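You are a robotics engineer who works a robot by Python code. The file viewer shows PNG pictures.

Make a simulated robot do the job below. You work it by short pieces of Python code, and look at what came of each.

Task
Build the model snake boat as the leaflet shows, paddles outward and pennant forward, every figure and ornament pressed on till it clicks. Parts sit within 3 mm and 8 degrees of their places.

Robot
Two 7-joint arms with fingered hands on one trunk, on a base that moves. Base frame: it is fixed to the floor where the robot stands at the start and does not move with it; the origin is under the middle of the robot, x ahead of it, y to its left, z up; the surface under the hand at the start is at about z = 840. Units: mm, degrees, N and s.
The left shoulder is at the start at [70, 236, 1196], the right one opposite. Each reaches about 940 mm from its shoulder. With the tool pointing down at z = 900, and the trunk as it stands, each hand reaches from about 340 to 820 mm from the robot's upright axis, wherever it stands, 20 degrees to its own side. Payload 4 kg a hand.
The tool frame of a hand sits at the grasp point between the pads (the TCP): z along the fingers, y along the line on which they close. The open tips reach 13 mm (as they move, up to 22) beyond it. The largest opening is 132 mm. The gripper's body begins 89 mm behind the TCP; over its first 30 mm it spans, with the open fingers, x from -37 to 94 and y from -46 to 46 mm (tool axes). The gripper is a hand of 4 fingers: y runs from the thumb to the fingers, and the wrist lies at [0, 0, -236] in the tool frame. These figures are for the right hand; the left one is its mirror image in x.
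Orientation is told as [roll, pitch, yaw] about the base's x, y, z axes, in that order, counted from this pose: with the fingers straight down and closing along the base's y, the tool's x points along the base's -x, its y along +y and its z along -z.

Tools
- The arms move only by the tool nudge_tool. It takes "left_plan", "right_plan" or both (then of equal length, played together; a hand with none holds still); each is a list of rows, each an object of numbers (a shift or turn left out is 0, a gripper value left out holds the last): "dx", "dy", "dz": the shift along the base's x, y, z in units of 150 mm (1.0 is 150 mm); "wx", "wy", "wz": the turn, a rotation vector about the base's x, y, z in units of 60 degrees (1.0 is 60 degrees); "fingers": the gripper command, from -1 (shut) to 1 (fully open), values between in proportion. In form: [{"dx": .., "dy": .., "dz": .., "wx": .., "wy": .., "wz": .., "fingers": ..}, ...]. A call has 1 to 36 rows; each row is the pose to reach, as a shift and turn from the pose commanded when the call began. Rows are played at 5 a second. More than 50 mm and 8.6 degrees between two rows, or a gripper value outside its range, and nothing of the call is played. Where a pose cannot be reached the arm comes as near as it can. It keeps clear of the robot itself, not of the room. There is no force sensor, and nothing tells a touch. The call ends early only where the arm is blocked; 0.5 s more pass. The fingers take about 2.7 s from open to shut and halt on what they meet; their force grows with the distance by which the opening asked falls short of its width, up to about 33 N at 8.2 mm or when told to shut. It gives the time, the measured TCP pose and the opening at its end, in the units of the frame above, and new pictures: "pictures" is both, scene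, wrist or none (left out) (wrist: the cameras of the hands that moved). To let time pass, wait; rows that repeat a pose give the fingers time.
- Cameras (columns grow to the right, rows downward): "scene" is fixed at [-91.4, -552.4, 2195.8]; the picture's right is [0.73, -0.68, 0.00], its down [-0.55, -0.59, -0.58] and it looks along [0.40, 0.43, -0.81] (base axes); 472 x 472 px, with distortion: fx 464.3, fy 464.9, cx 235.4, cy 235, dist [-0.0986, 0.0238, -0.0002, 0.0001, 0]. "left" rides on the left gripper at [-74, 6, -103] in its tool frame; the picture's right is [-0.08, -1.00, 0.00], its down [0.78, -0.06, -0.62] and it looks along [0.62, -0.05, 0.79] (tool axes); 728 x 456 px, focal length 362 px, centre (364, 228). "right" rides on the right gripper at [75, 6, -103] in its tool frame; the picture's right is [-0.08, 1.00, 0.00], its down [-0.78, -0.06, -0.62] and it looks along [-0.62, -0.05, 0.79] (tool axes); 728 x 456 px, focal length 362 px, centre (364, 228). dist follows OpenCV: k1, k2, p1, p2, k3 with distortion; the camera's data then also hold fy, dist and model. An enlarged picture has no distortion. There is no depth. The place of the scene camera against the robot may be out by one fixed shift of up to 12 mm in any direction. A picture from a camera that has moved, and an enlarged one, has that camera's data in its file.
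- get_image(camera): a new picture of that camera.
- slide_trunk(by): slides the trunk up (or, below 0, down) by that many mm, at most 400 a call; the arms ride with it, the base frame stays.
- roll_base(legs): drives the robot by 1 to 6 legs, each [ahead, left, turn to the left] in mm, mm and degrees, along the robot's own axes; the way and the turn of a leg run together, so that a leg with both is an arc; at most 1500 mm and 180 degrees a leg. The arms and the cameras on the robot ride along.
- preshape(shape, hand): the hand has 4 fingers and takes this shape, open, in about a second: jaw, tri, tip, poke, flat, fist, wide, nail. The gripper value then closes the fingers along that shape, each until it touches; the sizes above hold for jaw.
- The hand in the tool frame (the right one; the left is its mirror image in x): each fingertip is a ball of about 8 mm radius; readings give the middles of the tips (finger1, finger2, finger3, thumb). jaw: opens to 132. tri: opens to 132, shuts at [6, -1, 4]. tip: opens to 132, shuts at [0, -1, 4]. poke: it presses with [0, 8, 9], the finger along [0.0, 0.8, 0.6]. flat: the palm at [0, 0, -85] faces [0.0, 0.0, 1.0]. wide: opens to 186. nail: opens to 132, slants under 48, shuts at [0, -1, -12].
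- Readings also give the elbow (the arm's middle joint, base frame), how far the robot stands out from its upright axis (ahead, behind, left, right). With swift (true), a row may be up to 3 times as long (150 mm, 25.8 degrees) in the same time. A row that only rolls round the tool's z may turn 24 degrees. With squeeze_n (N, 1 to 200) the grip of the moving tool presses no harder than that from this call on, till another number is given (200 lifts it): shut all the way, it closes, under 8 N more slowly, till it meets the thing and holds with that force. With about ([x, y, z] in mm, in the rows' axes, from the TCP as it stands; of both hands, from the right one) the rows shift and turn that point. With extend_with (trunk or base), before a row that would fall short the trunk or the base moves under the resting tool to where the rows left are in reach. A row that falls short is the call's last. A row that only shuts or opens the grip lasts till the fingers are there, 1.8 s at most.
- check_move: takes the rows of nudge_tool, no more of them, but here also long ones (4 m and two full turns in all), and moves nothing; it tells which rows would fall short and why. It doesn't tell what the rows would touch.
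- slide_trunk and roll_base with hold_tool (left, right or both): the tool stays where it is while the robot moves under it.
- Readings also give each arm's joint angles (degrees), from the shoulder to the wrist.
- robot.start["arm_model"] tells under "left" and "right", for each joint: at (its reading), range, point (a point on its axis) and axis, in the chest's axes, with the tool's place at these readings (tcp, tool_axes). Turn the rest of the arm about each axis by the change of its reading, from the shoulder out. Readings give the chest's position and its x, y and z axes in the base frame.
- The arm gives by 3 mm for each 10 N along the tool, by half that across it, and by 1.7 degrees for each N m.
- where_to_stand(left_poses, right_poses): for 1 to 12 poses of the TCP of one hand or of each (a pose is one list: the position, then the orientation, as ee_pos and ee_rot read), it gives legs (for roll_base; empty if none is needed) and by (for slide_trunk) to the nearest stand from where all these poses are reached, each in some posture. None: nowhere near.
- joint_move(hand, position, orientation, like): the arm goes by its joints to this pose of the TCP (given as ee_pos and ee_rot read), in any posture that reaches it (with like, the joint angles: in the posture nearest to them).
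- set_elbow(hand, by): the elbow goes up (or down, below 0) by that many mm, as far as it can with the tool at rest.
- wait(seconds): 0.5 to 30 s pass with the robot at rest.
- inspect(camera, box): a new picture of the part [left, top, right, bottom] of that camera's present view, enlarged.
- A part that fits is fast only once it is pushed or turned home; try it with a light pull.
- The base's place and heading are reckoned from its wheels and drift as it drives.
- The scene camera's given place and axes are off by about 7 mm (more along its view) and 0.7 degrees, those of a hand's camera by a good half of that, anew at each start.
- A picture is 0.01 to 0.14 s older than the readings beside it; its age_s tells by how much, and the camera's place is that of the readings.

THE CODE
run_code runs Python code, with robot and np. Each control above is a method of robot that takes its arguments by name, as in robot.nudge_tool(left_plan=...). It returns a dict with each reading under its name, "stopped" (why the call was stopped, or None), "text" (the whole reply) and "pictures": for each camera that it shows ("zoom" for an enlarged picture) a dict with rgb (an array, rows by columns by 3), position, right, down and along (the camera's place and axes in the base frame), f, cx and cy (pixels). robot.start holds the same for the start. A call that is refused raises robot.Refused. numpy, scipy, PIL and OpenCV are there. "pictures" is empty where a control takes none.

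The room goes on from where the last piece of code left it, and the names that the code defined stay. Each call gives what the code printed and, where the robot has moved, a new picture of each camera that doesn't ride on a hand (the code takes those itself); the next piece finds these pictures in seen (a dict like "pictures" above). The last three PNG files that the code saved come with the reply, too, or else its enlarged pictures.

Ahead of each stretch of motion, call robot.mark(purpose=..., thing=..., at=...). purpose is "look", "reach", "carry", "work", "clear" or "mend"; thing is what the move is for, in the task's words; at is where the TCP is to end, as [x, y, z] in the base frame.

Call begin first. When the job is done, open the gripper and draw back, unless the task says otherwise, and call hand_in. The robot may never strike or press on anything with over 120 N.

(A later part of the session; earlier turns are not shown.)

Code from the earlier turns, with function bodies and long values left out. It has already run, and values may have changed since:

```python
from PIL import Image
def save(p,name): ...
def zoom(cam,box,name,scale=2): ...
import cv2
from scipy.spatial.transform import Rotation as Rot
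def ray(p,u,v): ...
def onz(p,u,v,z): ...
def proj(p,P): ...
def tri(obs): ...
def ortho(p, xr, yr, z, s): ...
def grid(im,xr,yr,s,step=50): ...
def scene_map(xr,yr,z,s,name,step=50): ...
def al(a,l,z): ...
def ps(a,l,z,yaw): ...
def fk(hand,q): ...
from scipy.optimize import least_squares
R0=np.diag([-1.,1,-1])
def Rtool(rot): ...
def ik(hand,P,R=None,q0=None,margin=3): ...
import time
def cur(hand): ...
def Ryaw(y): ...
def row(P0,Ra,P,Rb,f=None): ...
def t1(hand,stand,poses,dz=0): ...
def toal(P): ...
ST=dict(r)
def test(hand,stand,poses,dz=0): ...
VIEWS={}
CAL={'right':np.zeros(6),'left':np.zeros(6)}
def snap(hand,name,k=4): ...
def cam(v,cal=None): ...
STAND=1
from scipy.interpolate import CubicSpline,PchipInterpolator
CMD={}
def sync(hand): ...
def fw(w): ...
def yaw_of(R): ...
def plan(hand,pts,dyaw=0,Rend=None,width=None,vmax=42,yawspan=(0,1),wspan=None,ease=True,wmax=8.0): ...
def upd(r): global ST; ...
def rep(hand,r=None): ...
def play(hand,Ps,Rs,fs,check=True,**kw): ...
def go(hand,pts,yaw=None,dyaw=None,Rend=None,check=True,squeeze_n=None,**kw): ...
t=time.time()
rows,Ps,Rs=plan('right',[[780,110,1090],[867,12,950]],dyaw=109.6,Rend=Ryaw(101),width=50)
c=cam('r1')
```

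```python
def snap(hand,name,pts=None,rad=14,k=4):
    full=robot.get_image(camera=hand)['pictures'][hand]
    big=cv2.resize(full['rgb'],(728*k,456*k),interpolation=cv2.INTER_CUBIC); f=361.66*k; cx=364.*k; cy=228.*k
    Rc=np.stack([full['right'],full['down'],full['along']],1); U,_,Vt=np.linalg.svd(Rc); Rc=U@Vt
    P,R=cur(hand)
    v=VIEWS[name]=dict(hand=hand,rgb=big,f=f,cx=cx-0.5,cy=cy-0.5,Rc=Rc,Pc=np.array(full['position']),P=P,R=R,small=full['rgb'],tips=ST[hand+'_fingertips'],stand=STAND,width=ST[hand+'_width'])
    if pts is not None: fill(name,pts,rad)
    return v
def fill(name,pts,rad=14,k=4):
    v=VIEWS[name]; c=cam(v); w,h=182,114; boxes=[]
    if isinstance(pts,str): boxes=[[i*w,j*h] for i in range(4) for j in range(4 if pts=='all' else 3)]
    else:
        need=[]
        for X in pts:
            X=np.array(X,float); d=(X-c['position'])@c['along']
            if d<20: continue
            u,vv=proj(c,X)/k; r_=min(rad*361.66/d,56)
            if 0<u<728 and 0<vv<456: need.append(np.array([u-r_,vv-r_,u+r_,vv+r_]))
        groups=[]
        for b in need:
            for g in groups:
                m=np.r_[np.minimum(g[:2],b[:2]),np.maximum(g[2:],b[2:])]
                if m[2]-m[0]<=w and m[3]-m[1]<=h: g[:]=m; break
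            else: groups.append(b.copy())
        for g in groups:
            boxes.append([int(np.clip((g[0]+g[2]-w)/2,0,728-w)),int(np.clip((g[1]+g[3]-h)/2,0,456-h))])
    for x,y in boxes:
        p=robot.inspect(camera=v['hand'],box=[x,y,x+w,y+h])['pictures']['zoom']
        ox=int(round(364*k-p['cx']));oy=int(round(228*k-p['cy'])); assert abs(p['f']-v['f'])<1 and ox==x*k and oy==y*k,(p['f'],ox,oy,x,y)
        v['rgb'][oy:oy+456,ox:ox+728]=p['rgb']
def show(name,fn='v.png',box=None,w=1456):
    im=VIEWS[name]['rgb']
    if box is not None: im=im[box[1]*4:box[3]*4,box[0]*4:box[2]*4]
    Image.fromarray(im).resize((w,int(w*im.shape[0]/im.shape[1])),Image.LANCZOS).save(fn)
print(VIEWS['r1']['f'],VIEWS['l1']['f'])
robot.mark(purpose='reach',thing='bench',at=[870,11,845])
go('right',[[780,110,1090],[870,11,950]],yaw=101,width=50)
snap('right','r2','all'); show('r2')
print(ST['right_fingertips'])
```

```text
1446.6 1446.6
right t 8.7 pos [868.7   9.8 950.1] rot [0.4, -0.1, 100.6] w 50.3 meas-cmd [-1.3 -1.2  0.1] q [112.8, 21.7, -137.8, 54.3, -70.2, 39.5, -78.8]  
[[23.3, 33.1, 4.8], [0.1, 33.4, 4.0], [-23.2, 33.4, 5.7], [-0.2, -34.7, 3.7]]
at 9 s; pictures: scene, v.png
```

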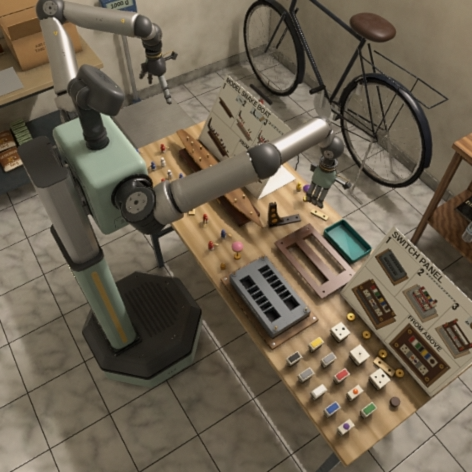

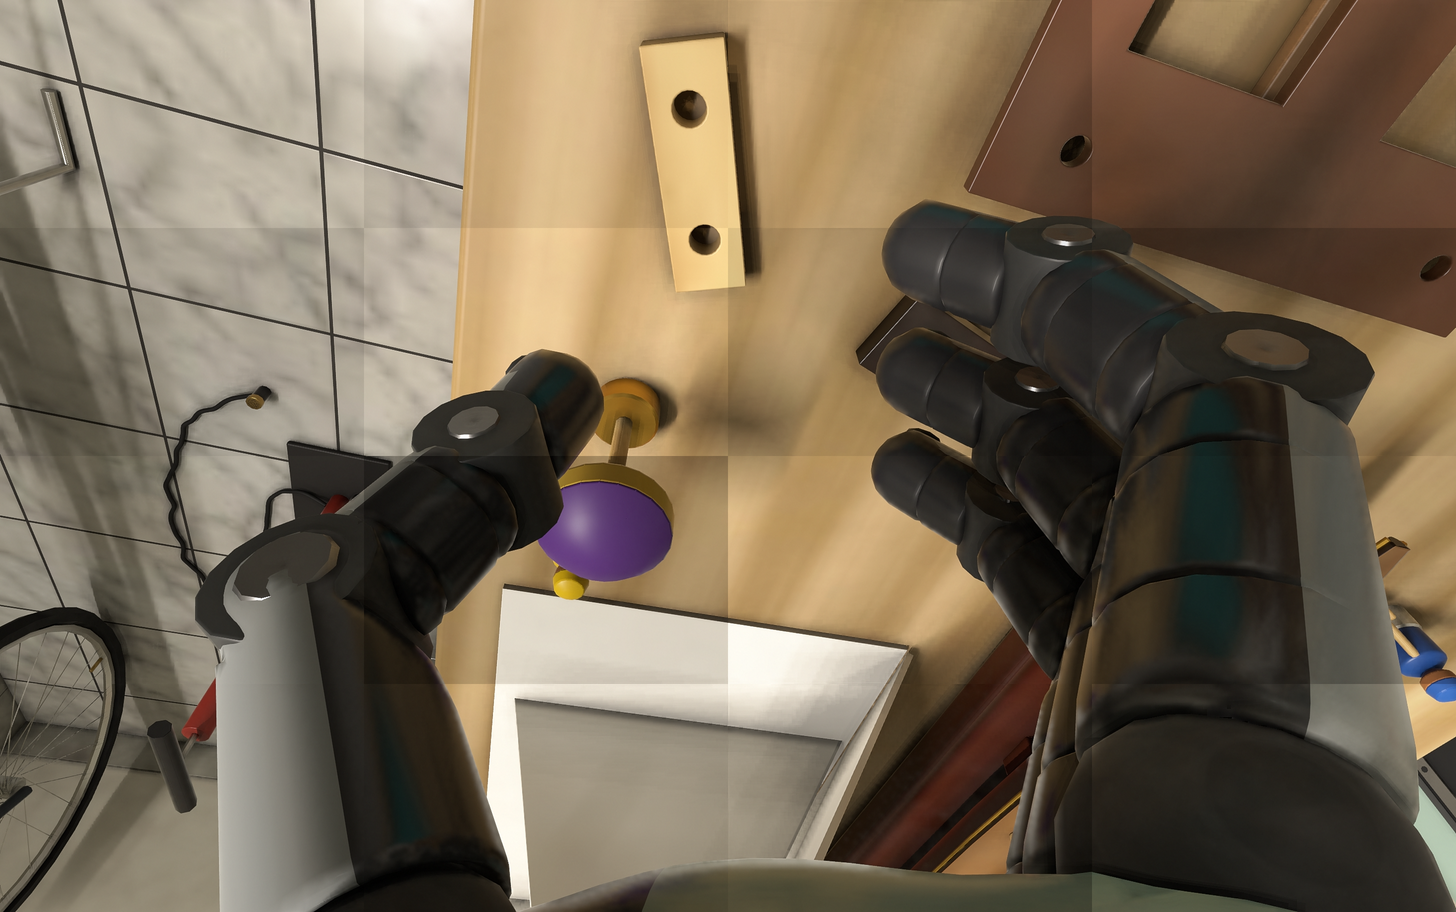

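```python
from scipy.ndimage import map_coordinates,gaussian_filter
def ring(C,r,n=72,R=None):
    a=np.arange(n)*2*np.pi/n; p=np.stack([np.cos(a),np.sin(a),0*a],1)*r
    return np.asarray(C,float)+(p if R is None else p@R.T)
def edge_fit(name,model,x0,search=(1.5,0.6,0.3),sig=1.2,pol=0,thr=0.0):
    """model(x)-> (pts2d Nx2, normals Nx2); least-squares on strongest colour edges along normals; search in px"""
    v=VIEWS[name]; x=np.array(x0,float); p,n=model(x)
    m=int(max(search))+25; u0,v0=np.maximum(p.min(0)-m,0).astype(int); u1,v1=(p.max(0)+m).astype(int)
    sub=gaussian_filter(np.sqrt(v['rgb'][v0:v1,u0:u1].astype(float)+4),(sig,sig,0))
    for s in search:
        p,n=model(x); ts=np.arange(-s-1,s+1.01,0.5)
        q=p[:,None,:]+ts[None,:,None]*n[:,None,:]
        val=np.stack([map_coordinates(sub[...,c],[q[...,1]-v0,q[...,0]-u0],order=1,mode='nearest') for c in range(3)],-1)
        g=val[:,2:]-val[:,:-2]; tt=ts[1:-1]
        G=np.linalg.norm(g,axis=2) if pol==0 else np.maximum(pol*g.mean(2),0)
        G=G*np.exp(-0.5*(tt/(1.2*s))**2)
        k=G.argmax(1); w=G.max(1); e=p+tt[k][:,None]*n; w=np.minimum(w/ (np.median(w)+1e-6),1.5)
        def res(xx):
            pp,_=model(xx); return ((pp-e)*n).sum(1)*w
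        sol=least_squares(res,x,loss='cauchy',f_scale=max(0.8,s/5),x_scale='jac'); x=sol.x
    return x,np.median(np.abs(sol.fun)),e
def ring2d(c,C,r,n=72,R=None):
    p=proj(c,ring(C,r,n,R)); t=np.roll(p,-1,0)-np.roll(p,1,0); nn=np.stack([t[:,1],-t[:,0]],1); nn/=np.linalg.norm(nn,axis=1)[:,None]
    nn*=np.sign(((p-p.mean(0))*nn).sum(1))[:,None]; return p,nn
def pxmm(name,X):
    c=cam(name); return c['f']/((np.asarray(X)-c['position'])@c['along'])
OV=[]
def overlay(name,curves,pad=30,size=360,label=''):
    v=VIEWS[name]; allp=np.vstack(curves); c=(allp.min(0)+allp.max(0))/2; h=(allp.max(0)-allp.min(0)).max()/2+pad; s=size/(2*h)
    M=np.array([[s,0,size/2-s*c[0]],[0,s,size/2-s*c[1]]]); im=cv2.warpAffine(v['rgb'],M,(size,size),flags=cv2.INTER_CUBIC)
    im=(255*(im/255.)**0.75).astype(np.uint8)
    for cu in curves:
        for q in cu@M[:,:2].T+M[:,2]: cv2.circle(im,(int(q[0]*16),int(q[1]*16)),14,(0,255,255),-1,cv2.LINE_AA,4)
    cv2.putText(im,name+' '+label,(3,14),0,0.5,(0,255,0),1); OV.append(im)
def flush(fn='ov.png',cols=4):
    if not OV: return
    s=max(i.shape[0] for i in OV); ims=[cv2.resize(i,(s,s)) if i.shape[0]!=s else i for i in OV]; cols=min(cols,len(ims))
    while len(ims)%cols: ims.append(np.zeros_like(ims[0]))
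    Image.fromarray(np.vstack([np.hstack(ims[i:i+cols]) for i in range(0,len(ims),cols)])).save(fn); OV.clear()
OBS={}
def fit_hole(name,X,r=4.5,lab=None,s0=2.5,pol=1):
    c=cam(name); k=pxmm(name,X)
    m=lambda x:ring2d(c,[x[0],x[1],X[2]],x[2],48)
    x,q,e=edge_fit(name,m,[X[0],X[1],r],search=(s0*k,1.0*k,max(0.4*k,2)),pol=pol)
    P=np.array([x[0],x[1],X[2]]); overlay(name,[m(x)[0][::2]],label=str(lab),size=300)
    if lab: OBS[(name,lab)]=proj(c,P)
    print(name,lab,P.round(2),'r %.2f q %.2f'%(x[2],q)); return P
c2=cam('r2')
h1=fit_hole('r2',onz(c2,704*2,240*2,850),lab='bA1'); h2=fit_hole('r2',onz(c2,689*2,108*2,850),lab='bA2')
fit_hole('r1',onz(cam('r1'),418*2,502*2,850),lab='bA1')
print(np.linalg.norm(h1-h2),np.degrees(np.arctan2(*(h1-h2)[1::-1])))
flush()
def sphere2d(c,C,r,n=60):
    d=C-c['position'];D=np.linalg.norm(d);d=d/D; e1=np.cross(d,[0,0,1.]);e1/=np.linalg.norm(e1);e2=np.cross(d,e1)
    return ring2d(c,C-d*r*r/D,r*np.sqrt(1-(r/D)**2),n,np.stack([e1,e2,d],1))
v=VIEWS['r2']
overlay('r2',[sphere2d(c2,v['P']+v['R']@np.array(t),8)[0] for t in v['tips']],size=1000); flush('ov2.png')
print([onz(c2,u*2,vv*2,850).round(1) for u,vv in [(640,44),(725,37),(745,287),(676,292)]])
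```

```text
r2 bA1 [873.77  15.55 850.  ] r 4.54 q 0.26
r2 bA2 [880.88 -18.77 850.  ] r 4.54 q 0.38
r1 bA1 [870.99  28.98 850.  ] r 4.46 q 0.01
35.04132677778782 101.70209869595419
[array([894.1, -32.3, 850. ]), array([873.4, -36.1, 850. ]), array([860.3,  28.9, 850. ]), array([880.9,  32.7, 850. ])]
at 9 s; pictures: ov.png, ov2.png
```

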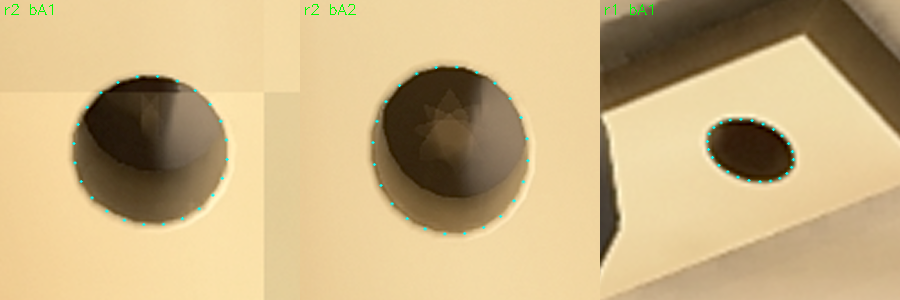

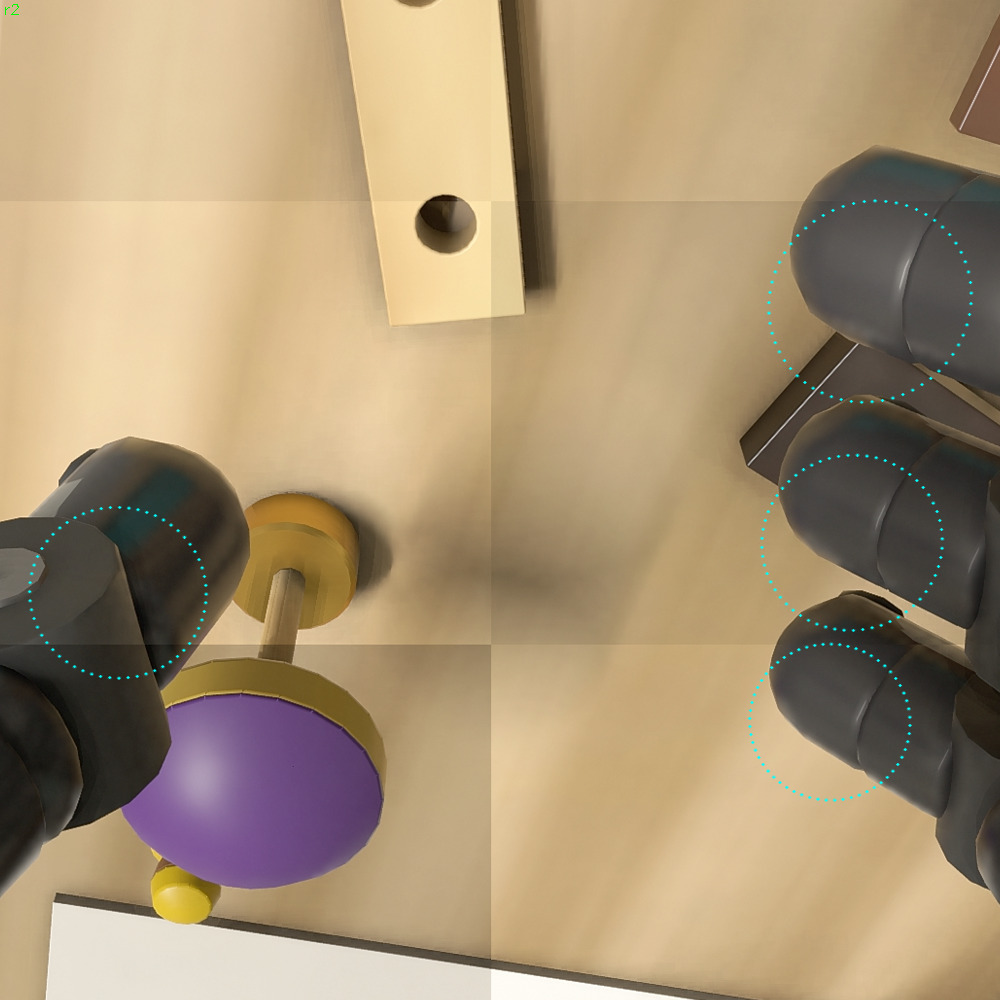

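```python
TIPOBS={}
def fit_tip(name,i,uv0,arc,r=8.0):
    # silhouette of fingertip ball; arc=(a0,a1) image angles in degrees that are free
    c=cam(name); v=VIEWS[name]; C=v['P']+v['R']@np.array(v['tips'][i]); D=np.linalg.norm(C-c['position'])
    p,n=sphere2d(c,c['position']+ray(c,*uv0)*D,r,90); ang=np.degrees(np.arctan2(n[:,1],n[:,0])); sel=((ang-arc[0])%360)<=((arc[1]-arc[0])%360)
    def m(x):
        p,n=sphere2d(c,c['position']+ray(c,x[0],x[1])*D,r,90); return p[sel],n[sel]
    x,q,e=edge_fit(name,m,uv0,search=(20,8,4),pol=1)
    overlay(name,[sphere2d(c,c['position']+ray(c,x[0],x[1])*D,r,60)[0]],label='tip%d'%i,size=300); TIPOBS[(name,i)]=x; print(name,i,x.round(1),round(q,2))
fit_tip('r2',0,(932*2,250*2),(100,270)); fit_tip('r2',1,(920*2,372*2),(100,200)); fit_tip('r2',2,(910*2,468*2),(100,260)); fit_tip('r2',3,(557*2,393*2),(260,60))
fit_tip('r1',0,(1185*2,232*2),(150,300)); fit_tip('r1',3,(343*2,413*2),(230,30))
flush()
show('r2','v.png',box=[250,170,370,310],w=800); show('r1','v2.png',box=[190,210,310,300],w=1000)
```

```text
r2 0 [1868.3  503.2] 0.85
r2 1 [1844.1  744.3] 0.56
r2 2 [1824.5  942.4] 0.56
r2 3 [1113.3  793.1] 0.45
r1 0 [2383.3  464.7] 0.62
r1 3 [696.7 823.4] 0.41
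at 9 s; pictures: ov.png, v.png, v2.png
```

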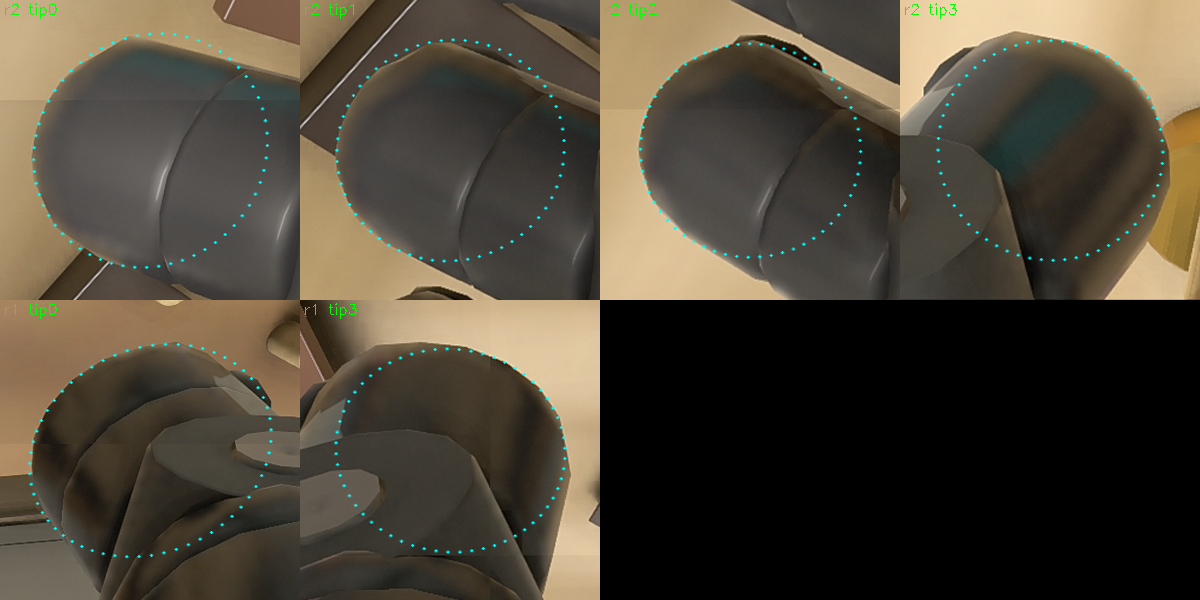

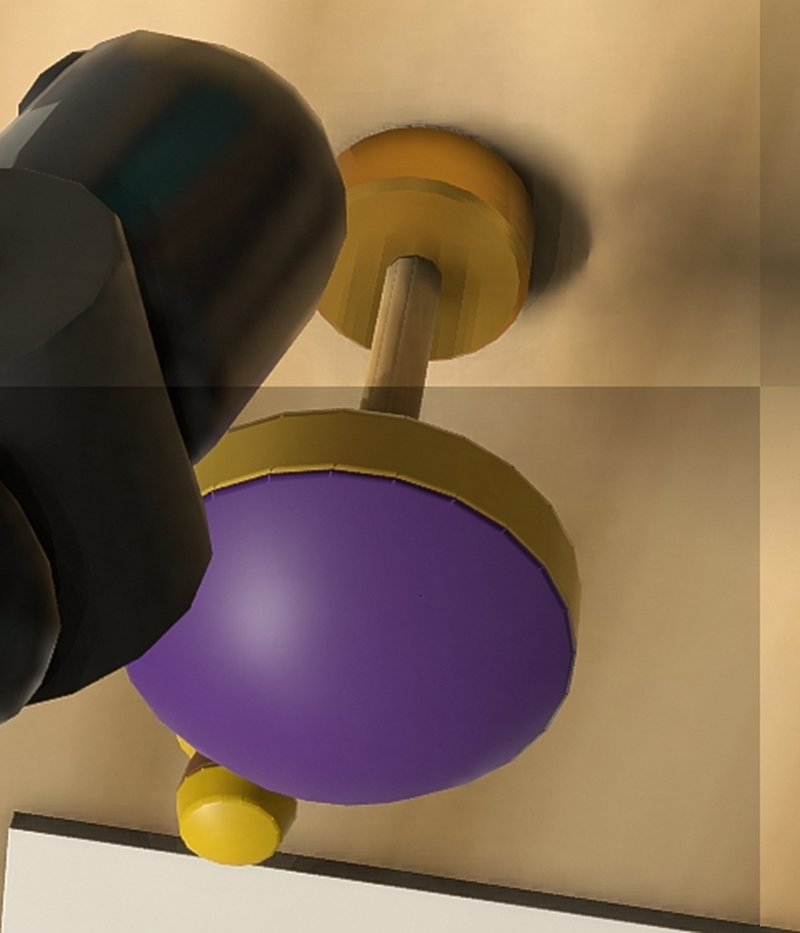

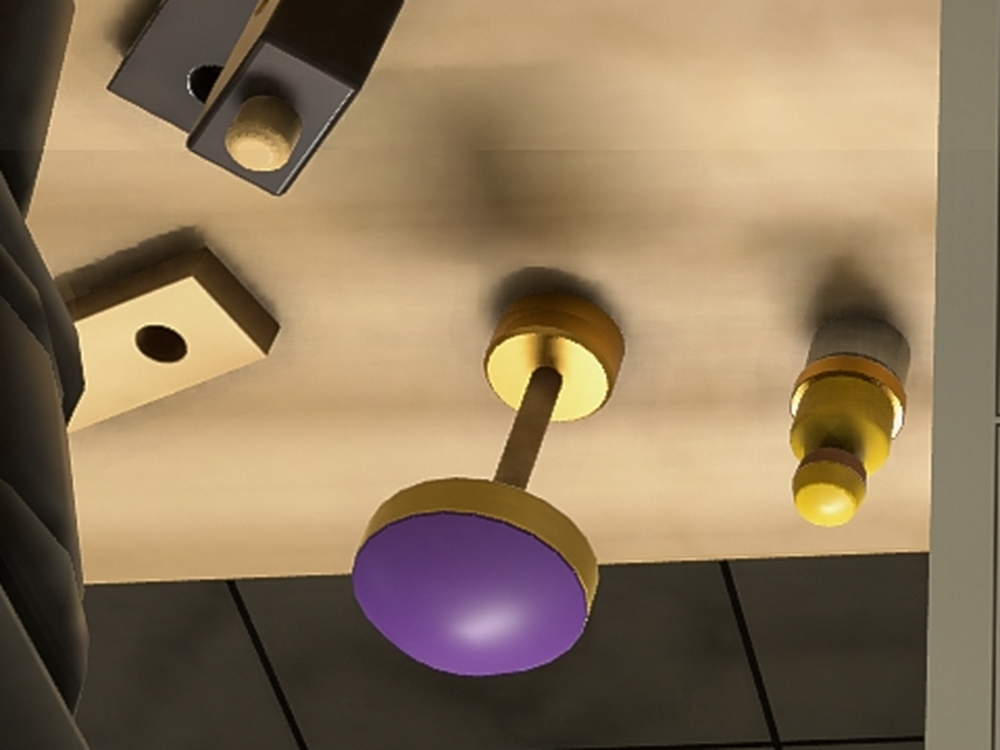

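```python
from scipy.sparse import lil_matrix
LM={}; STANDOFF={1:np.zeros(3)}; VOFF={}; ZEQ={}; DIST=[]
def stand_T(s,off=None):
    o=STANDOFF.get(s,np.zeros(3)) if off is None else off; c0=np.array([690,390,0.])
    R=Rot.from_euler('z',o[2]).as_matrix(); return R,c0-R@c0+[o[0],o[1],0]   # map frame -> frame of stand s
def camx(v,cal,vo):
    Rv=Rot.from_rotvec(vo[:3]).as_matrix()
    Rc=Rv@v['Rc']@Rot.from_rotvec(cal[:3]).as_matrix(); Pc=v['P']+Rv@(v['Pc']+v['Rc']@cal[3:]-v['P'])+vo[3:]
    return dict(position=Pc,right=Rc[:,0],down=Rc[:,1],along=Rc[:,2],f=v['f'],cx=v['cx'],cy=v['cy'])
def BA(verbose=True,sp=0.35,sr=0.12):
    names=sorted({k[0] for k in OBS}); cnt={}
    for (n,l) in OBS: cnt.setdefault(l,[]).append(n)
    labs=[l for l in cnt if len(cnt[l])>1]
    stands=sorted({VIEWS[n]['stand'] for n in names}-{1})
    for l in labs:
        if l not in LM: LM[l]=tri([(cam(n),*OBS[(n,l)]) for n in cnt[l]])[0]
    x0=np.r_[CAL['right'],CAL['left'],np.concatenate([VOFF.get(n,np.zeros(6)) for n in names]),np.concatenate([LM[l] for l in labs]),np.concatenate([STANDOFF.get(s,np.zeros(3)) for s in stands]+[[]])]
    iv={n:12+6*i for i,n in enumerate(names)}; il={l:12+6*len(names)+3*i for i,l in enumerate(labs)}; i_s={s:12+6*len(names)+3*len(labs)+3*i for i,s in enumerate(stands)}
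    ic={'right':0,'left':6}; obs=[k for k in OBS if k[1] in il]; tips=list(TIPOBS)
    byv={n:[k for k in obs if k[0]==n] for n in names}; obs=[k for n in names for k in byv[n]]
    zg={}
    for l in labs:
        if l in ZEQ: zg.setdefault(ZEQ[l],[]).append(l)
    ds=[d for d in DIST if d[0] in il and d[1] in il]
    def f(x):
        out=[]
        for n in names:
            if not byv[n]: continue
            v=VIEWS[n]; c=camx(v,x[ic[v['hand']]:][:6],x[iv[n]:][:6]); X=np.array([x[il[k[1]]:][:3] for k in byv[n]])
            if v['stand']!=1: R,t=stand_T(0,x[i_s[v['stand']]:][:3]); X=X@R.T+t
            out.append(((proj(c,X)-np.array([OBS[k] for k in byv[n]]))/1.2).ravel())
        for (n,i) in tips:
            v=VIEWS[n]; c=camx(v,x[ic[v['hand']]:][:6],np.zeros(6)); out.append((proj(c,v['P']+v['R']@np.array(v['tips'][i]))-TIPOBS[(n,i)])/10)
        out.append(x[:12]/np.tile(np.r_[[np.radians(.5)]*3,[4]*3],2))
        out.append(x[12:12+6*len(names)]/np.tile(np.r_[[np.radians(sr)]*3,[sp]*3],len(names)))
        for s in stands: out.append(x[i_s[s]:][:3]/[20,20,0.03])
        for g,ls in zg.items():
            z=np.array([x[il[l]+2] for l in ls]); out.append((z[1:]-z[0])/0.2)
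        out.append([(np.linalg.norm(x[il[a]:][:3]-x[il[b]:][:3])-d)/0.1 for a,b,d in ds])
        return np.concatenate(out)
    sc=np.ones(len(x0)); 
    for i in range(0,12+6*len(names),6): sc[i:i+3]=0.005
    for s in stands: sc[i_s[s]+2]=0.005
    s=least_squares(f,x0,loss='soft_l1',f_scale=2.5,x_scale=sc,max_nfev=25); x=s.x
    sd=np.sqrt(np.diag(np.linalg.pinv(s.jac.T@s.jac)))
    CAL['right']=x[:6].copy();CAL['left']=x[6:12].copy()
    for n in names: VOFF[n]=x[iv[n]:][:6].copy()
    for l in labs: LM[l]=x[il[l]:][:3].copy()
    for s_ in stands: STANDOFF[s_]=x[i_s[s_]:][:3].copy()
    for h in ic: print(h,'rot',np.degrees(CAL[h][:3]).round(2),'t',CAL[h][3:].round(2),'sd',np.degrees(sd[ic[h]:][:3]).round(2),sd[ic[h]+3:][:3].round(2))
    for s_ in stands: print('stand',s_,STANDOFF[s_][:2].round(2),np.degrees(STANDOFF[s_][2]).round(2))
    res=s.fun[:2*len(obs)].reshape(-1,2)*1.2; print('rms px',np.sqrt((res**2).mean()).round(2),'bad',[(k,r.round(1)) for k,r in zip(obs,res) if np.abs(r).max()>3.5])
    if verbose:
        for n in names: print('  ',n,np.degrees(VOFF[n][:3]).round(2),VOFF[n][3:].round(2))
        for l in labs: print('  ',l,LM[l].round(2),sd[il[l]:][:3].round(2),len(cnt[l]))
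        print('tips',(s.fun[2*len(obs):][:2*len(tips)]*10).round(0))
OBS[('r2','singer')]=np.array([1000+232*.6,680+828*.6]); OBS[('r1','singer')]=np.array([760+828*.48,840+502*.48])
OBS[('r2','umb')]=np.array([1000+418*.6,680+269*.6]); OBS[('r1','umb')]=np.array([760+550*.48,840+377*.48])
OBS[('r2','bAc1')]=np.array([745*2,287*2.]); OBS[('r1','bAc1')]=np.array([760+192*.48,840+277*.48])
OBS[('r2','bAc2')]=np.array([676*2,292*2.]); OBS[('r1','bAc2')]=np.array([760+267*.48,840+354*.48])
ZEQ.update(bA1='b',bA2='b',bAc1='b',bAc2='b')
BA()
c2=cam('r2'); z=LM['bA1'][2]; h1=onz(c2,*OBS[('r2','bA1')],z);h2=onz(c2,*OBS[('r2','bA2')],z); print(h1,h2,np.linalg.norm(h1-h2),np.degrees(np.arctan2(*(h1-h2)[1::-1])))
```

```text
right rot [ 0.21 -0.11 -0.19] t [-2.49  6.32 -3.73] sd [0.3  0.21 0.32] [0.79 0.84 0.91]
left rot [-0. -0. -0.] t [0. 0. 0.] sd [0.5 0.5 0.5] [4. 4. 4.]
rms px 0.51 bad []
   r1 [0.02 0.02 0.01] [-0.01  0.01 -0.03]
   r2 [ 0.01 -0.01 -0.01] [ 0.01 -0.01  0.03]
   bA1 [876.58  20.55 849.57] [0.66 0.82 2.61] 2
   singer [914.06 143.68 881.55] [0.66 1.17 2.03] 2
   umb [898.53  88.62 850.9 ] [0.58 1.07 2.39] 2
   bAc1 [862.71  34.22 849.63] [0.7 0.9 2.6] 2
   bAc2 [883.94  38.35 849.51] [0.62 0.92 2.61] 2
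tips [-3. -2.  1.  3. -3. -9.  0.  4.  4.  1. -1.  6.]
[876.57023756  20.5491021  849.56898092] [883.9769999  -14.89770671 849.56898092] 36.21237887371013 101.80238227895137
at 9 s; pictures: none, as the robot has not moved
```

```python
go('right',[[880.3,2.8,872]],yaw=101.8,width=40)
snap('right','r3',[h1,h2,LM['umb'],LM['singer'],LM['bAc1'],LM['bAc2']],rad=10); show('r3')
fit_hole('r3',h1,lab='bA1');fit_hole('r3',h2,lab='bA2'); flush()
DIST.append(('bA1','bA2',36.0))
BA()
```

```text
right t 9.6 pos [878.9   1.  871.8] rot [0.2, -0.2, 101.5] w 38.7 meas-cmd [-1.4 -1.8 -0.2] q [101.7, 21.3, -132.4, 45.7, -68.7, 34.1, -83.4]  
r3 bA1 [874.12  20.32 849.57] r 4.64 q 0.29
r3 bA2 [881.43 -14.91 849.57] r 4.72 q 0.30
right rot [ 0.02 -0.05  0.35] t [-2.92  5.74 -3.75] sd [0.21 0.15 0.29] [0.65 0.7  0.9 ]
left rot [-0.  0.  0.] t [-0.  0. -0.] sd [0.5 0.5 0.5] [4. 4. 4.]
rms px 0.55 bad []
   r1 [-0.04  0.03 -0.03] [-0.04 -0.05 -0.02]
   r2 [-0.    0.12 -0.04] [-0.73 -0.06 -0.02]
   r3 [ 0.01 -0.03  0.  ] [0.82 0.12 0.04]
   bA1 [875.17  20.37 849.73] [0.56 0.61 1.16] 3
   bA2 [882.26 -14.95 849.72] [0.63 0.59 1.21] 2
   singer [913.75 142.74 881.87] [0.71 0.81 1.12] 2
   umb [897.62  88.12 851.22] [0.58 0.75 1.21] 2
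   bAc1 [861.44  34.28 849.79] [0.58 0.67 1.17] 2
   bAc2 [882.67  38.16 849.68] [0.57 0.67 1.17] 2
tips [ -3.  -3.   3.   1.  -1. -11.   2.   8.   4.  -5.   1.  14.]
at 10 s; pictures: scene, v.png, ov.png
```

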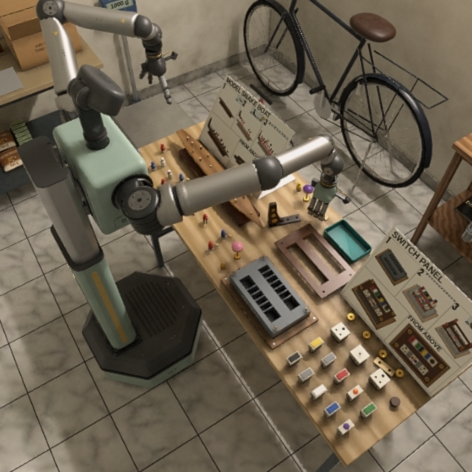

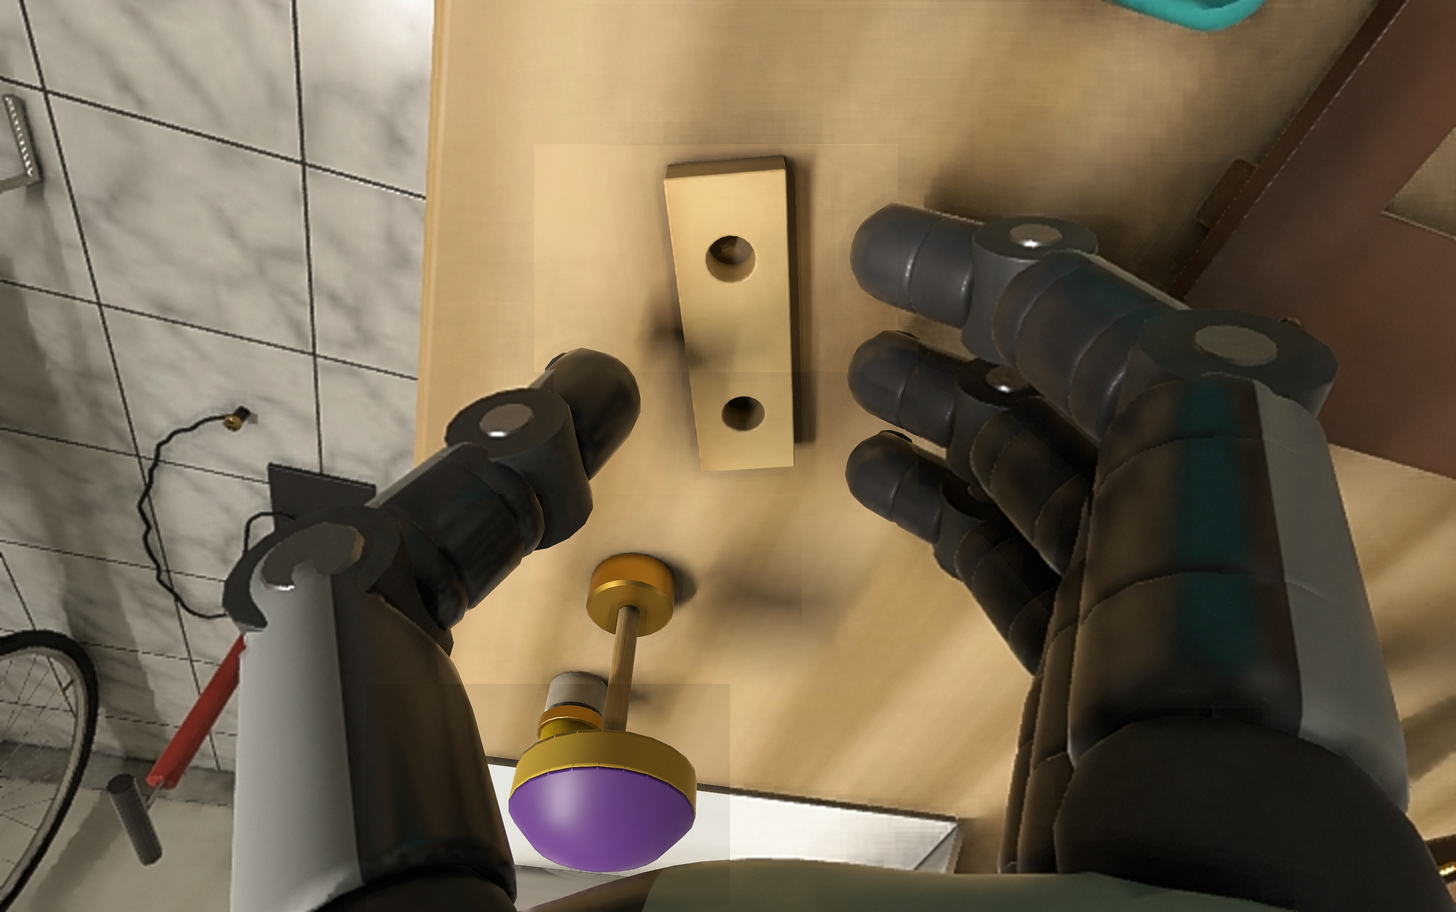

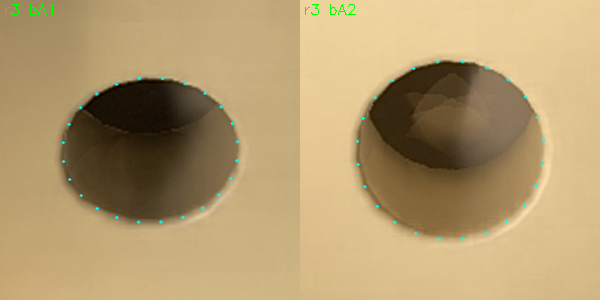

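```python
show('r3','v.png',box=[320,70,420,140],w=1400)
c3=cam('r3'); z=LM['bA1'][2]
h1=onz(c3,*OBS[('r3','bA1')],z);h2=onz(c3,*OBS[('r3','bA2')],z); print(h1,h2,(h1+h2)/2)
for t in [7,8,9,10]:
    overlay('r3',[ring2d(c3,h2-[0,0,t],4.68,48)[0]],label=str(t),size=350,pad=40)
flush()
```

```text
[874.3131569   20.2008828  849.73406673] [881.37898486 -15.08550327 849.73406673] [877.84607088   2.55768976 849.73406673]
at 10 s; pictures: v.png, ov.png
```

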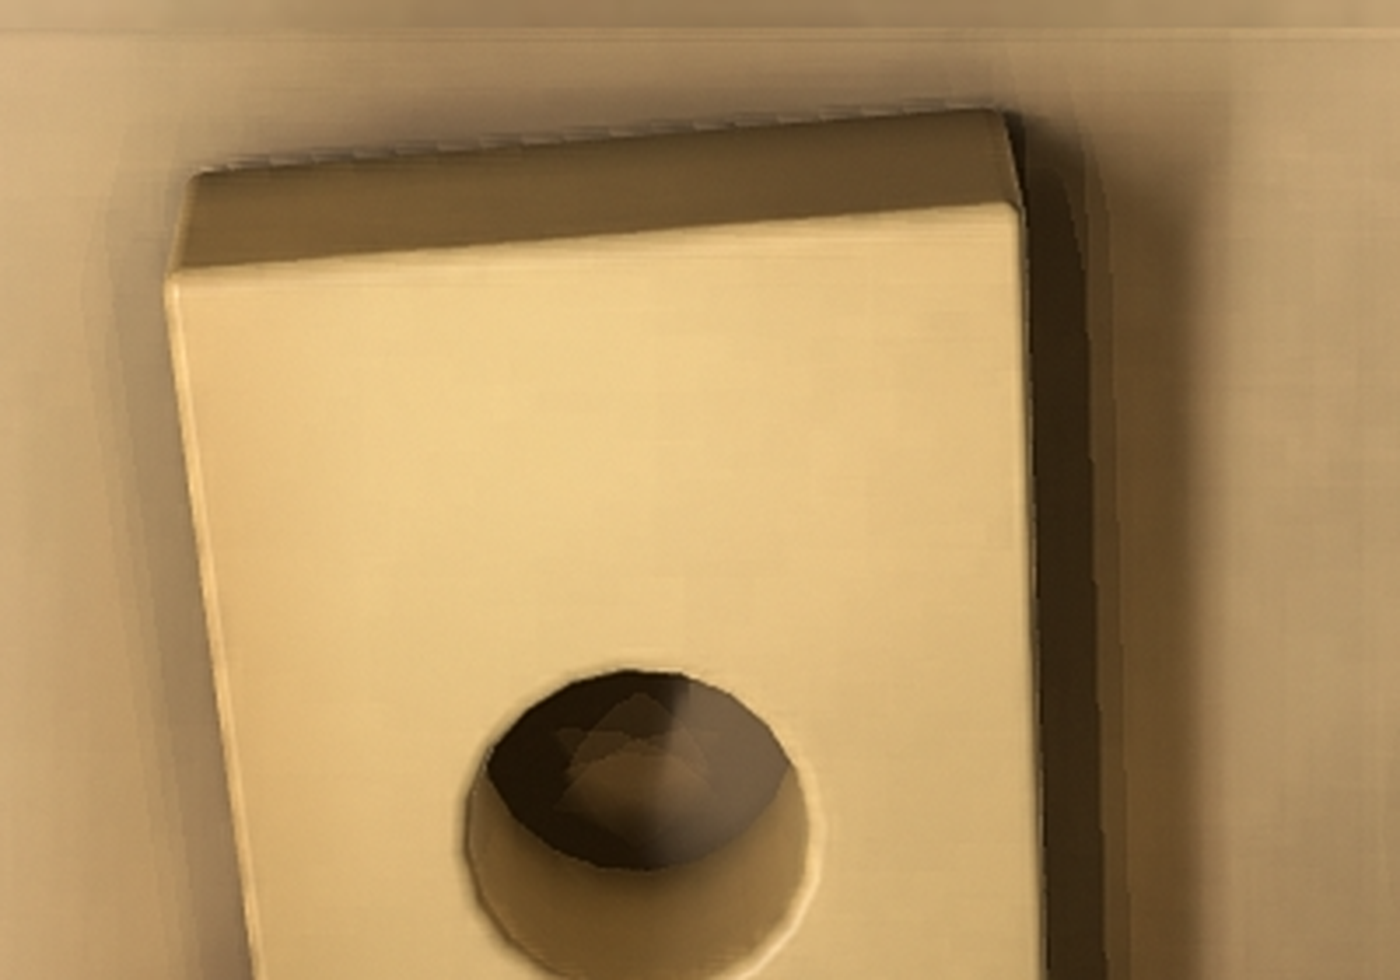

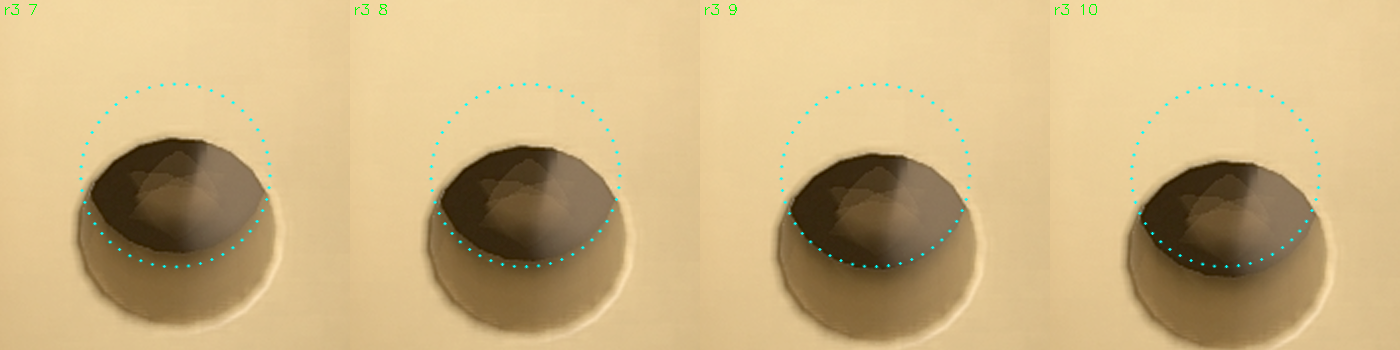

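```python
def to(hand,P,via=[],**kw):
    # aim so that the measured TCP ends at P
    off=CMD[hand][0]-cur(hand)[0]
    return go(hand,[np.array(x,float)+off for x in via]+[np.array(P,float)+off],**kw)
def grip(hand,w,n=1,**kw):
    P,R=CMD[hand]; r=play(hand,[P]*n,[R]*n,[fw(w)]*n,check=False,**kw); print('   tips',ST[hand+'_fingertips']); return r
R=CMD['right'][1]
to('right',np.array([877.9,2.6,853.0])+R@[0,0.8,0],vmax=8,width=32); print(ST['right_fingertips'])
grip('right',0,squeeze_n=12)
snap('right','r4',[h1,h2],rad=20); show('r4',box=[240,60,500,280],w=1000)
```

```text
right t 10.8 pos [876.8   2.8 853.6] rot [0.1, -0.2, 101.5] w 32.6 meas-cmd [-1.7 -1.4  0.4] q [100.0, 21.6, -131.7, 46.1, -67.2, 32.6, -82.4]  
[[23.7, 24.0, 5.1], [-0.2, 23.4, 5.0], [-22.9, 23.7, 5.6], [-0.2, -24.4, 3.3]]
right t 11.5 pos [876.8   2.8 853.6] rot [0.1, -0.2, 101.5] w 23.5 meas-cmd [-1.7 -1.4  0.4] q [100.0, 21.6, -131.6, 46.2, -67.1, 32.6, -82.3]  
   tips [[23.4, 19.3, 5.5], [-0.1, 19.2, 4.8], [-23.0, 18.0, 5.6], [-0.6, -20.9, 3.3]]
at 11 s; pictures: scene, v.png
```

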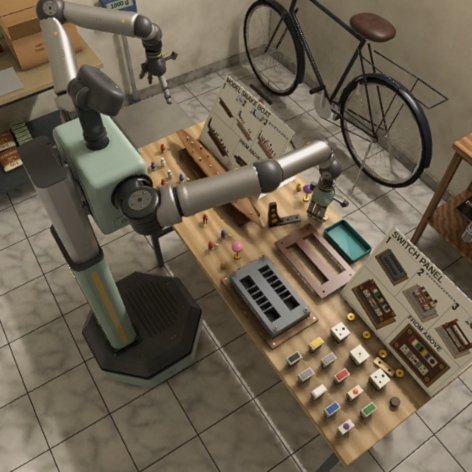

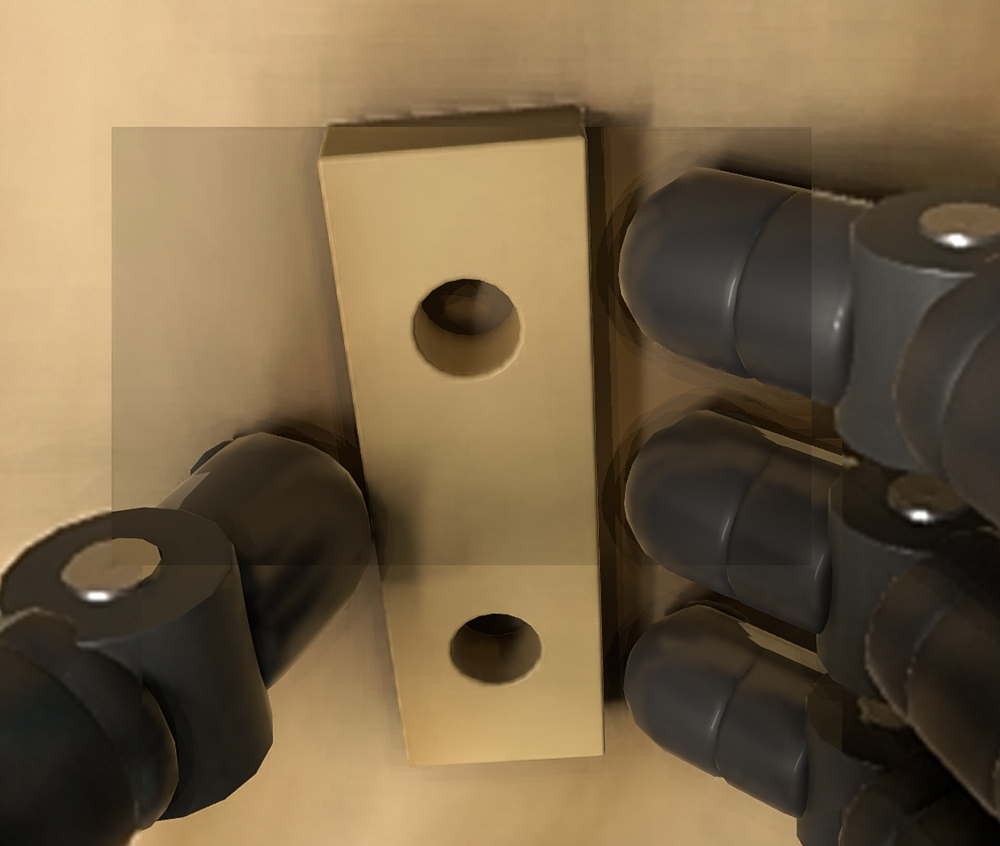

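```python
r=robot.wait(seconds=0.5); upd(r); rep('right'); print(ST['right_fingertips'])
snap('right','r4b',[(h1+h2)/2],rad=20); show('r4b',box=[240,60,500,280],w=1000)
def totool(name,X): v=VIEWS[name]; return v['R'].T@(np.asarray(X)-v['P'])
a=fit_hole('r4b',h1);b=fit_hole('r4b',h2);OV.clear(); print(totool('r4b',a),totool('r4b',b))
```

```text
right t 12.0 pos [876.7   2.7 854.1] rot [0.1, -0.2, 101.5] w 18.6 meas-cmd [-1.8 -1.5  0.9] q [100.0, 21.7, -131.6, 46.2, -67.1, 32.6, -82.3]  
[[23.7, 17.4, 4.9], [0.2, 16.1, 5.9], [-22.7, 15.9, 4.3], [0.0, -21.1, 3.9]]
r4b None [874.8   18.71 849.73] r 4.67 q 0.40
r4b None [881.29 -16.7  849.73] r 4.68 q 0.50
[-16.05450798  -1.34046863   4.41966807] [19.93920753 -0.64077873  4.29524679]
at 12 s; pictures: scene, v.png
```

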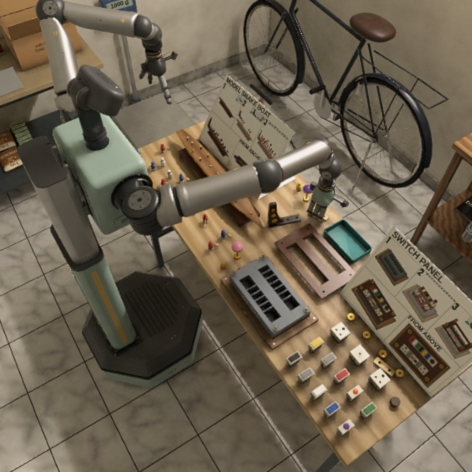

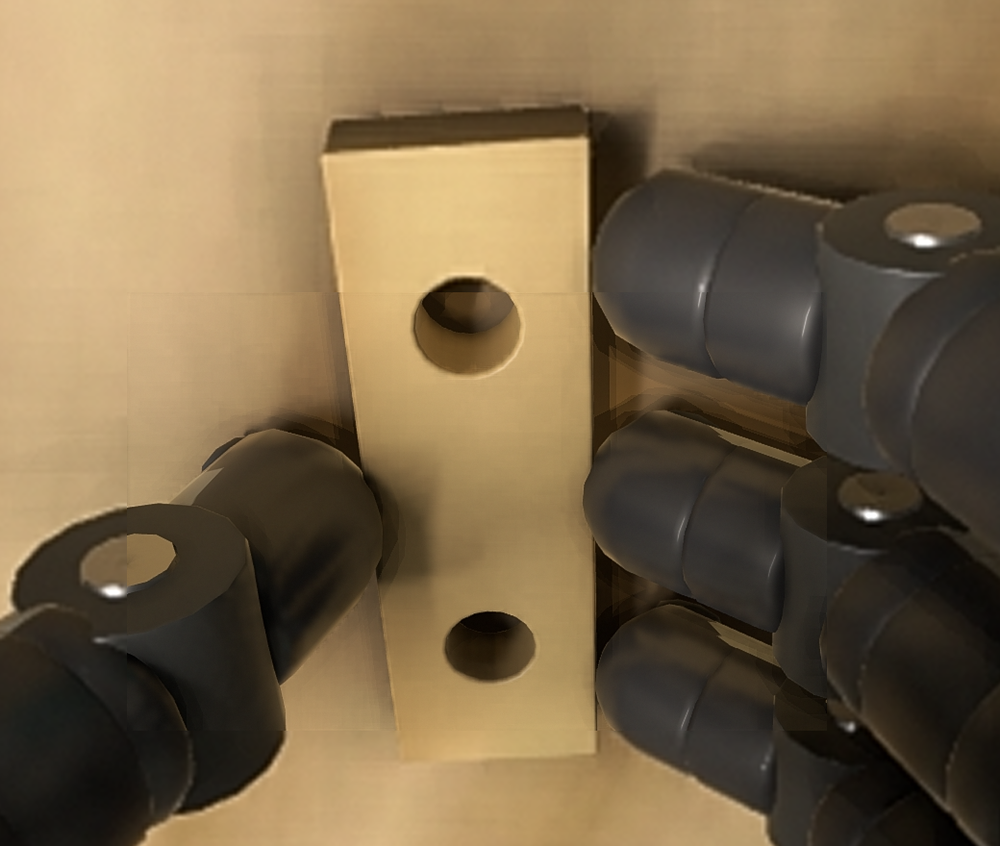

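```python
robot.mark(purpose='carry',thing='bench',at=[672,262,900])
P=CMD['right'][0]
go('right',[P+[0,0,30]],vmax=9); print(ST['right_fingertips'])
def fromtool(hand,x): P,R=cur(hand); return P+R@np.asarray(x,float)
HB=[totool('r4b',a),totool('r4b',b)]
snap('right','r5',[fromtool('right',(HB[0]+HB[1])/2)],rad=20); show('r5',box=[240,60,500,280],w=1000)
a=fit_hole('r5',fromtool('right',HB[0]));b=fit_hole('r5',fromtool('right',HB[1]));OV.clear(); print(totool('r5',a),totool('r5',b))
```

```text
right t 13.5 pos [877.3   1.4 883.4] rot [0.1, -0.2, 101.5] w 13.2 meas-cmd [-1.2 -2.8  0.2] q [103.0, 21.8, -131.8, 47.1, -69.6, 33.7, -83.2]  
[[22.6, 11.6, 4.7], [-0.9, 11.7, 3.6], [-22.8, 12.4, 4.4], [0.5, -14.1, 2.0]]
r5 None [873.47  17.25 879.03] r 5.01 q 0.40
r5 None [880.14 -18.47 879.03] r 4.91 q 1.29
[-16.28054583   0.58098143   4.42381067] [20.05611628  1.17273771  4.29800389]
at 13 s; pictures: scene, v.png
```

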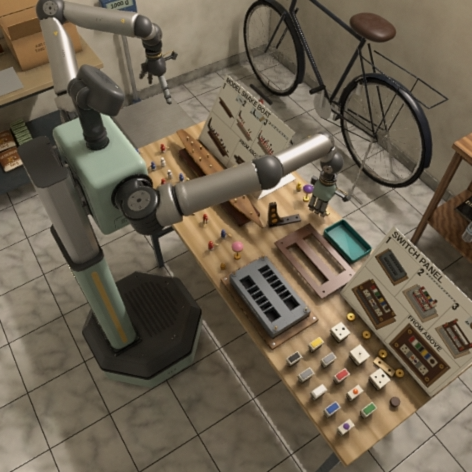

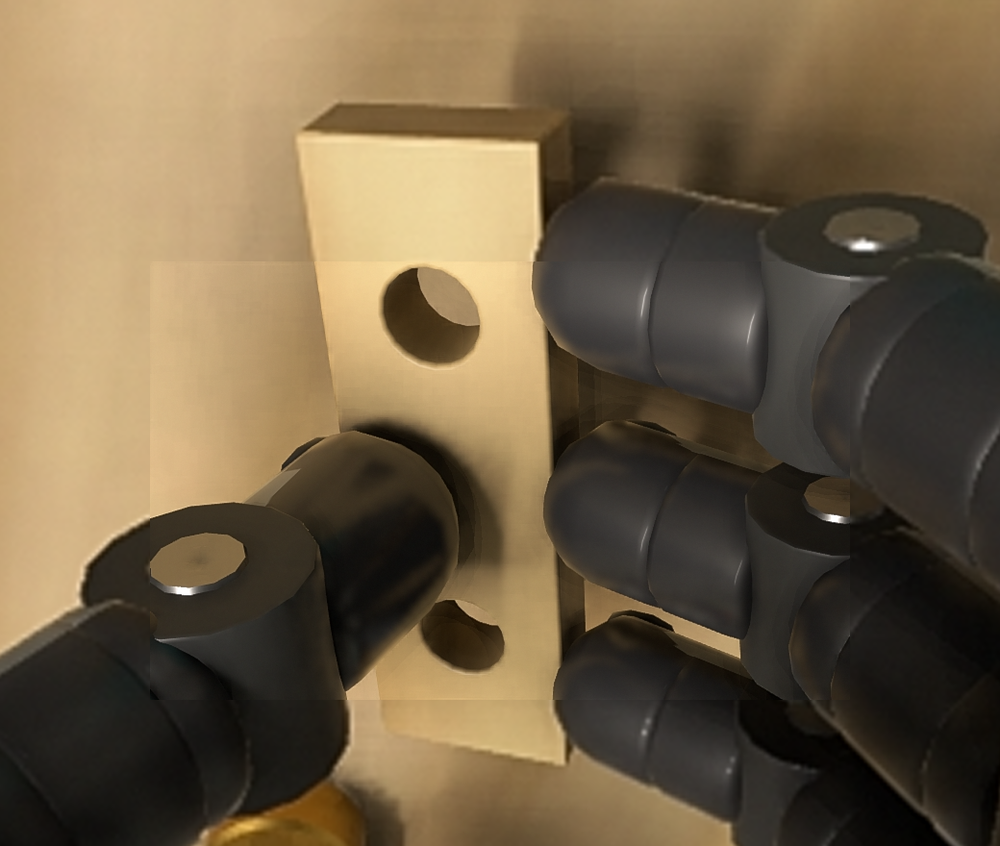

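```python
robot.mark(purpose='mend',thing='bench',at=[877,3,857])
to('right',[877.0,2.7,857.5],vmax=9)
grip('right',34,n=2)
snap('right','r6',[(h1+h2)/2],rad=20); show('r6',box=[240,60,500,280],w=1000)
a=fit_hole('r6',h1,s0=4);b=fit_hole('r6',h2,s0=4);flush(); print(totool('r6',a),totool('r6',b))
```

```text
right t 15.0 pos [876.6   3.  860.4] rot [0.0, 0.0, 101.5] w 11.2 meas-cmd [-1.6 -2.5  3.1] q [100.5, 21.8, -131.4, 46.6, -67.6, 32.5, -82.3]  
right t 16.7 pos [877.1   1.8 857.6] rot [0.1, -0.1, 101.5] w 33.9 meas-cmd [-1.1 -3.7  0.3] q [100.4, 21.8, -131.3, 46.7, -67.6, 32.4, -82.3]  
   tips [[23.0, 24.9, 5.5], [-0.6, 25.3, 4.8], [-23.1, 25.3, 5.3], [0.4, -27.0, 3.7]]
r6 None [872.87  20.15 849.73] r 6.48 q 1.19
r6 None [880.88 -13.72 849.73] r 7.60 q 1.21
[-18.81564654   0.47119918   7.89961921] [15.97234534 -0.62720215  7.83698548]
at 17 s; pictures: scene, v.png, ov.png
```

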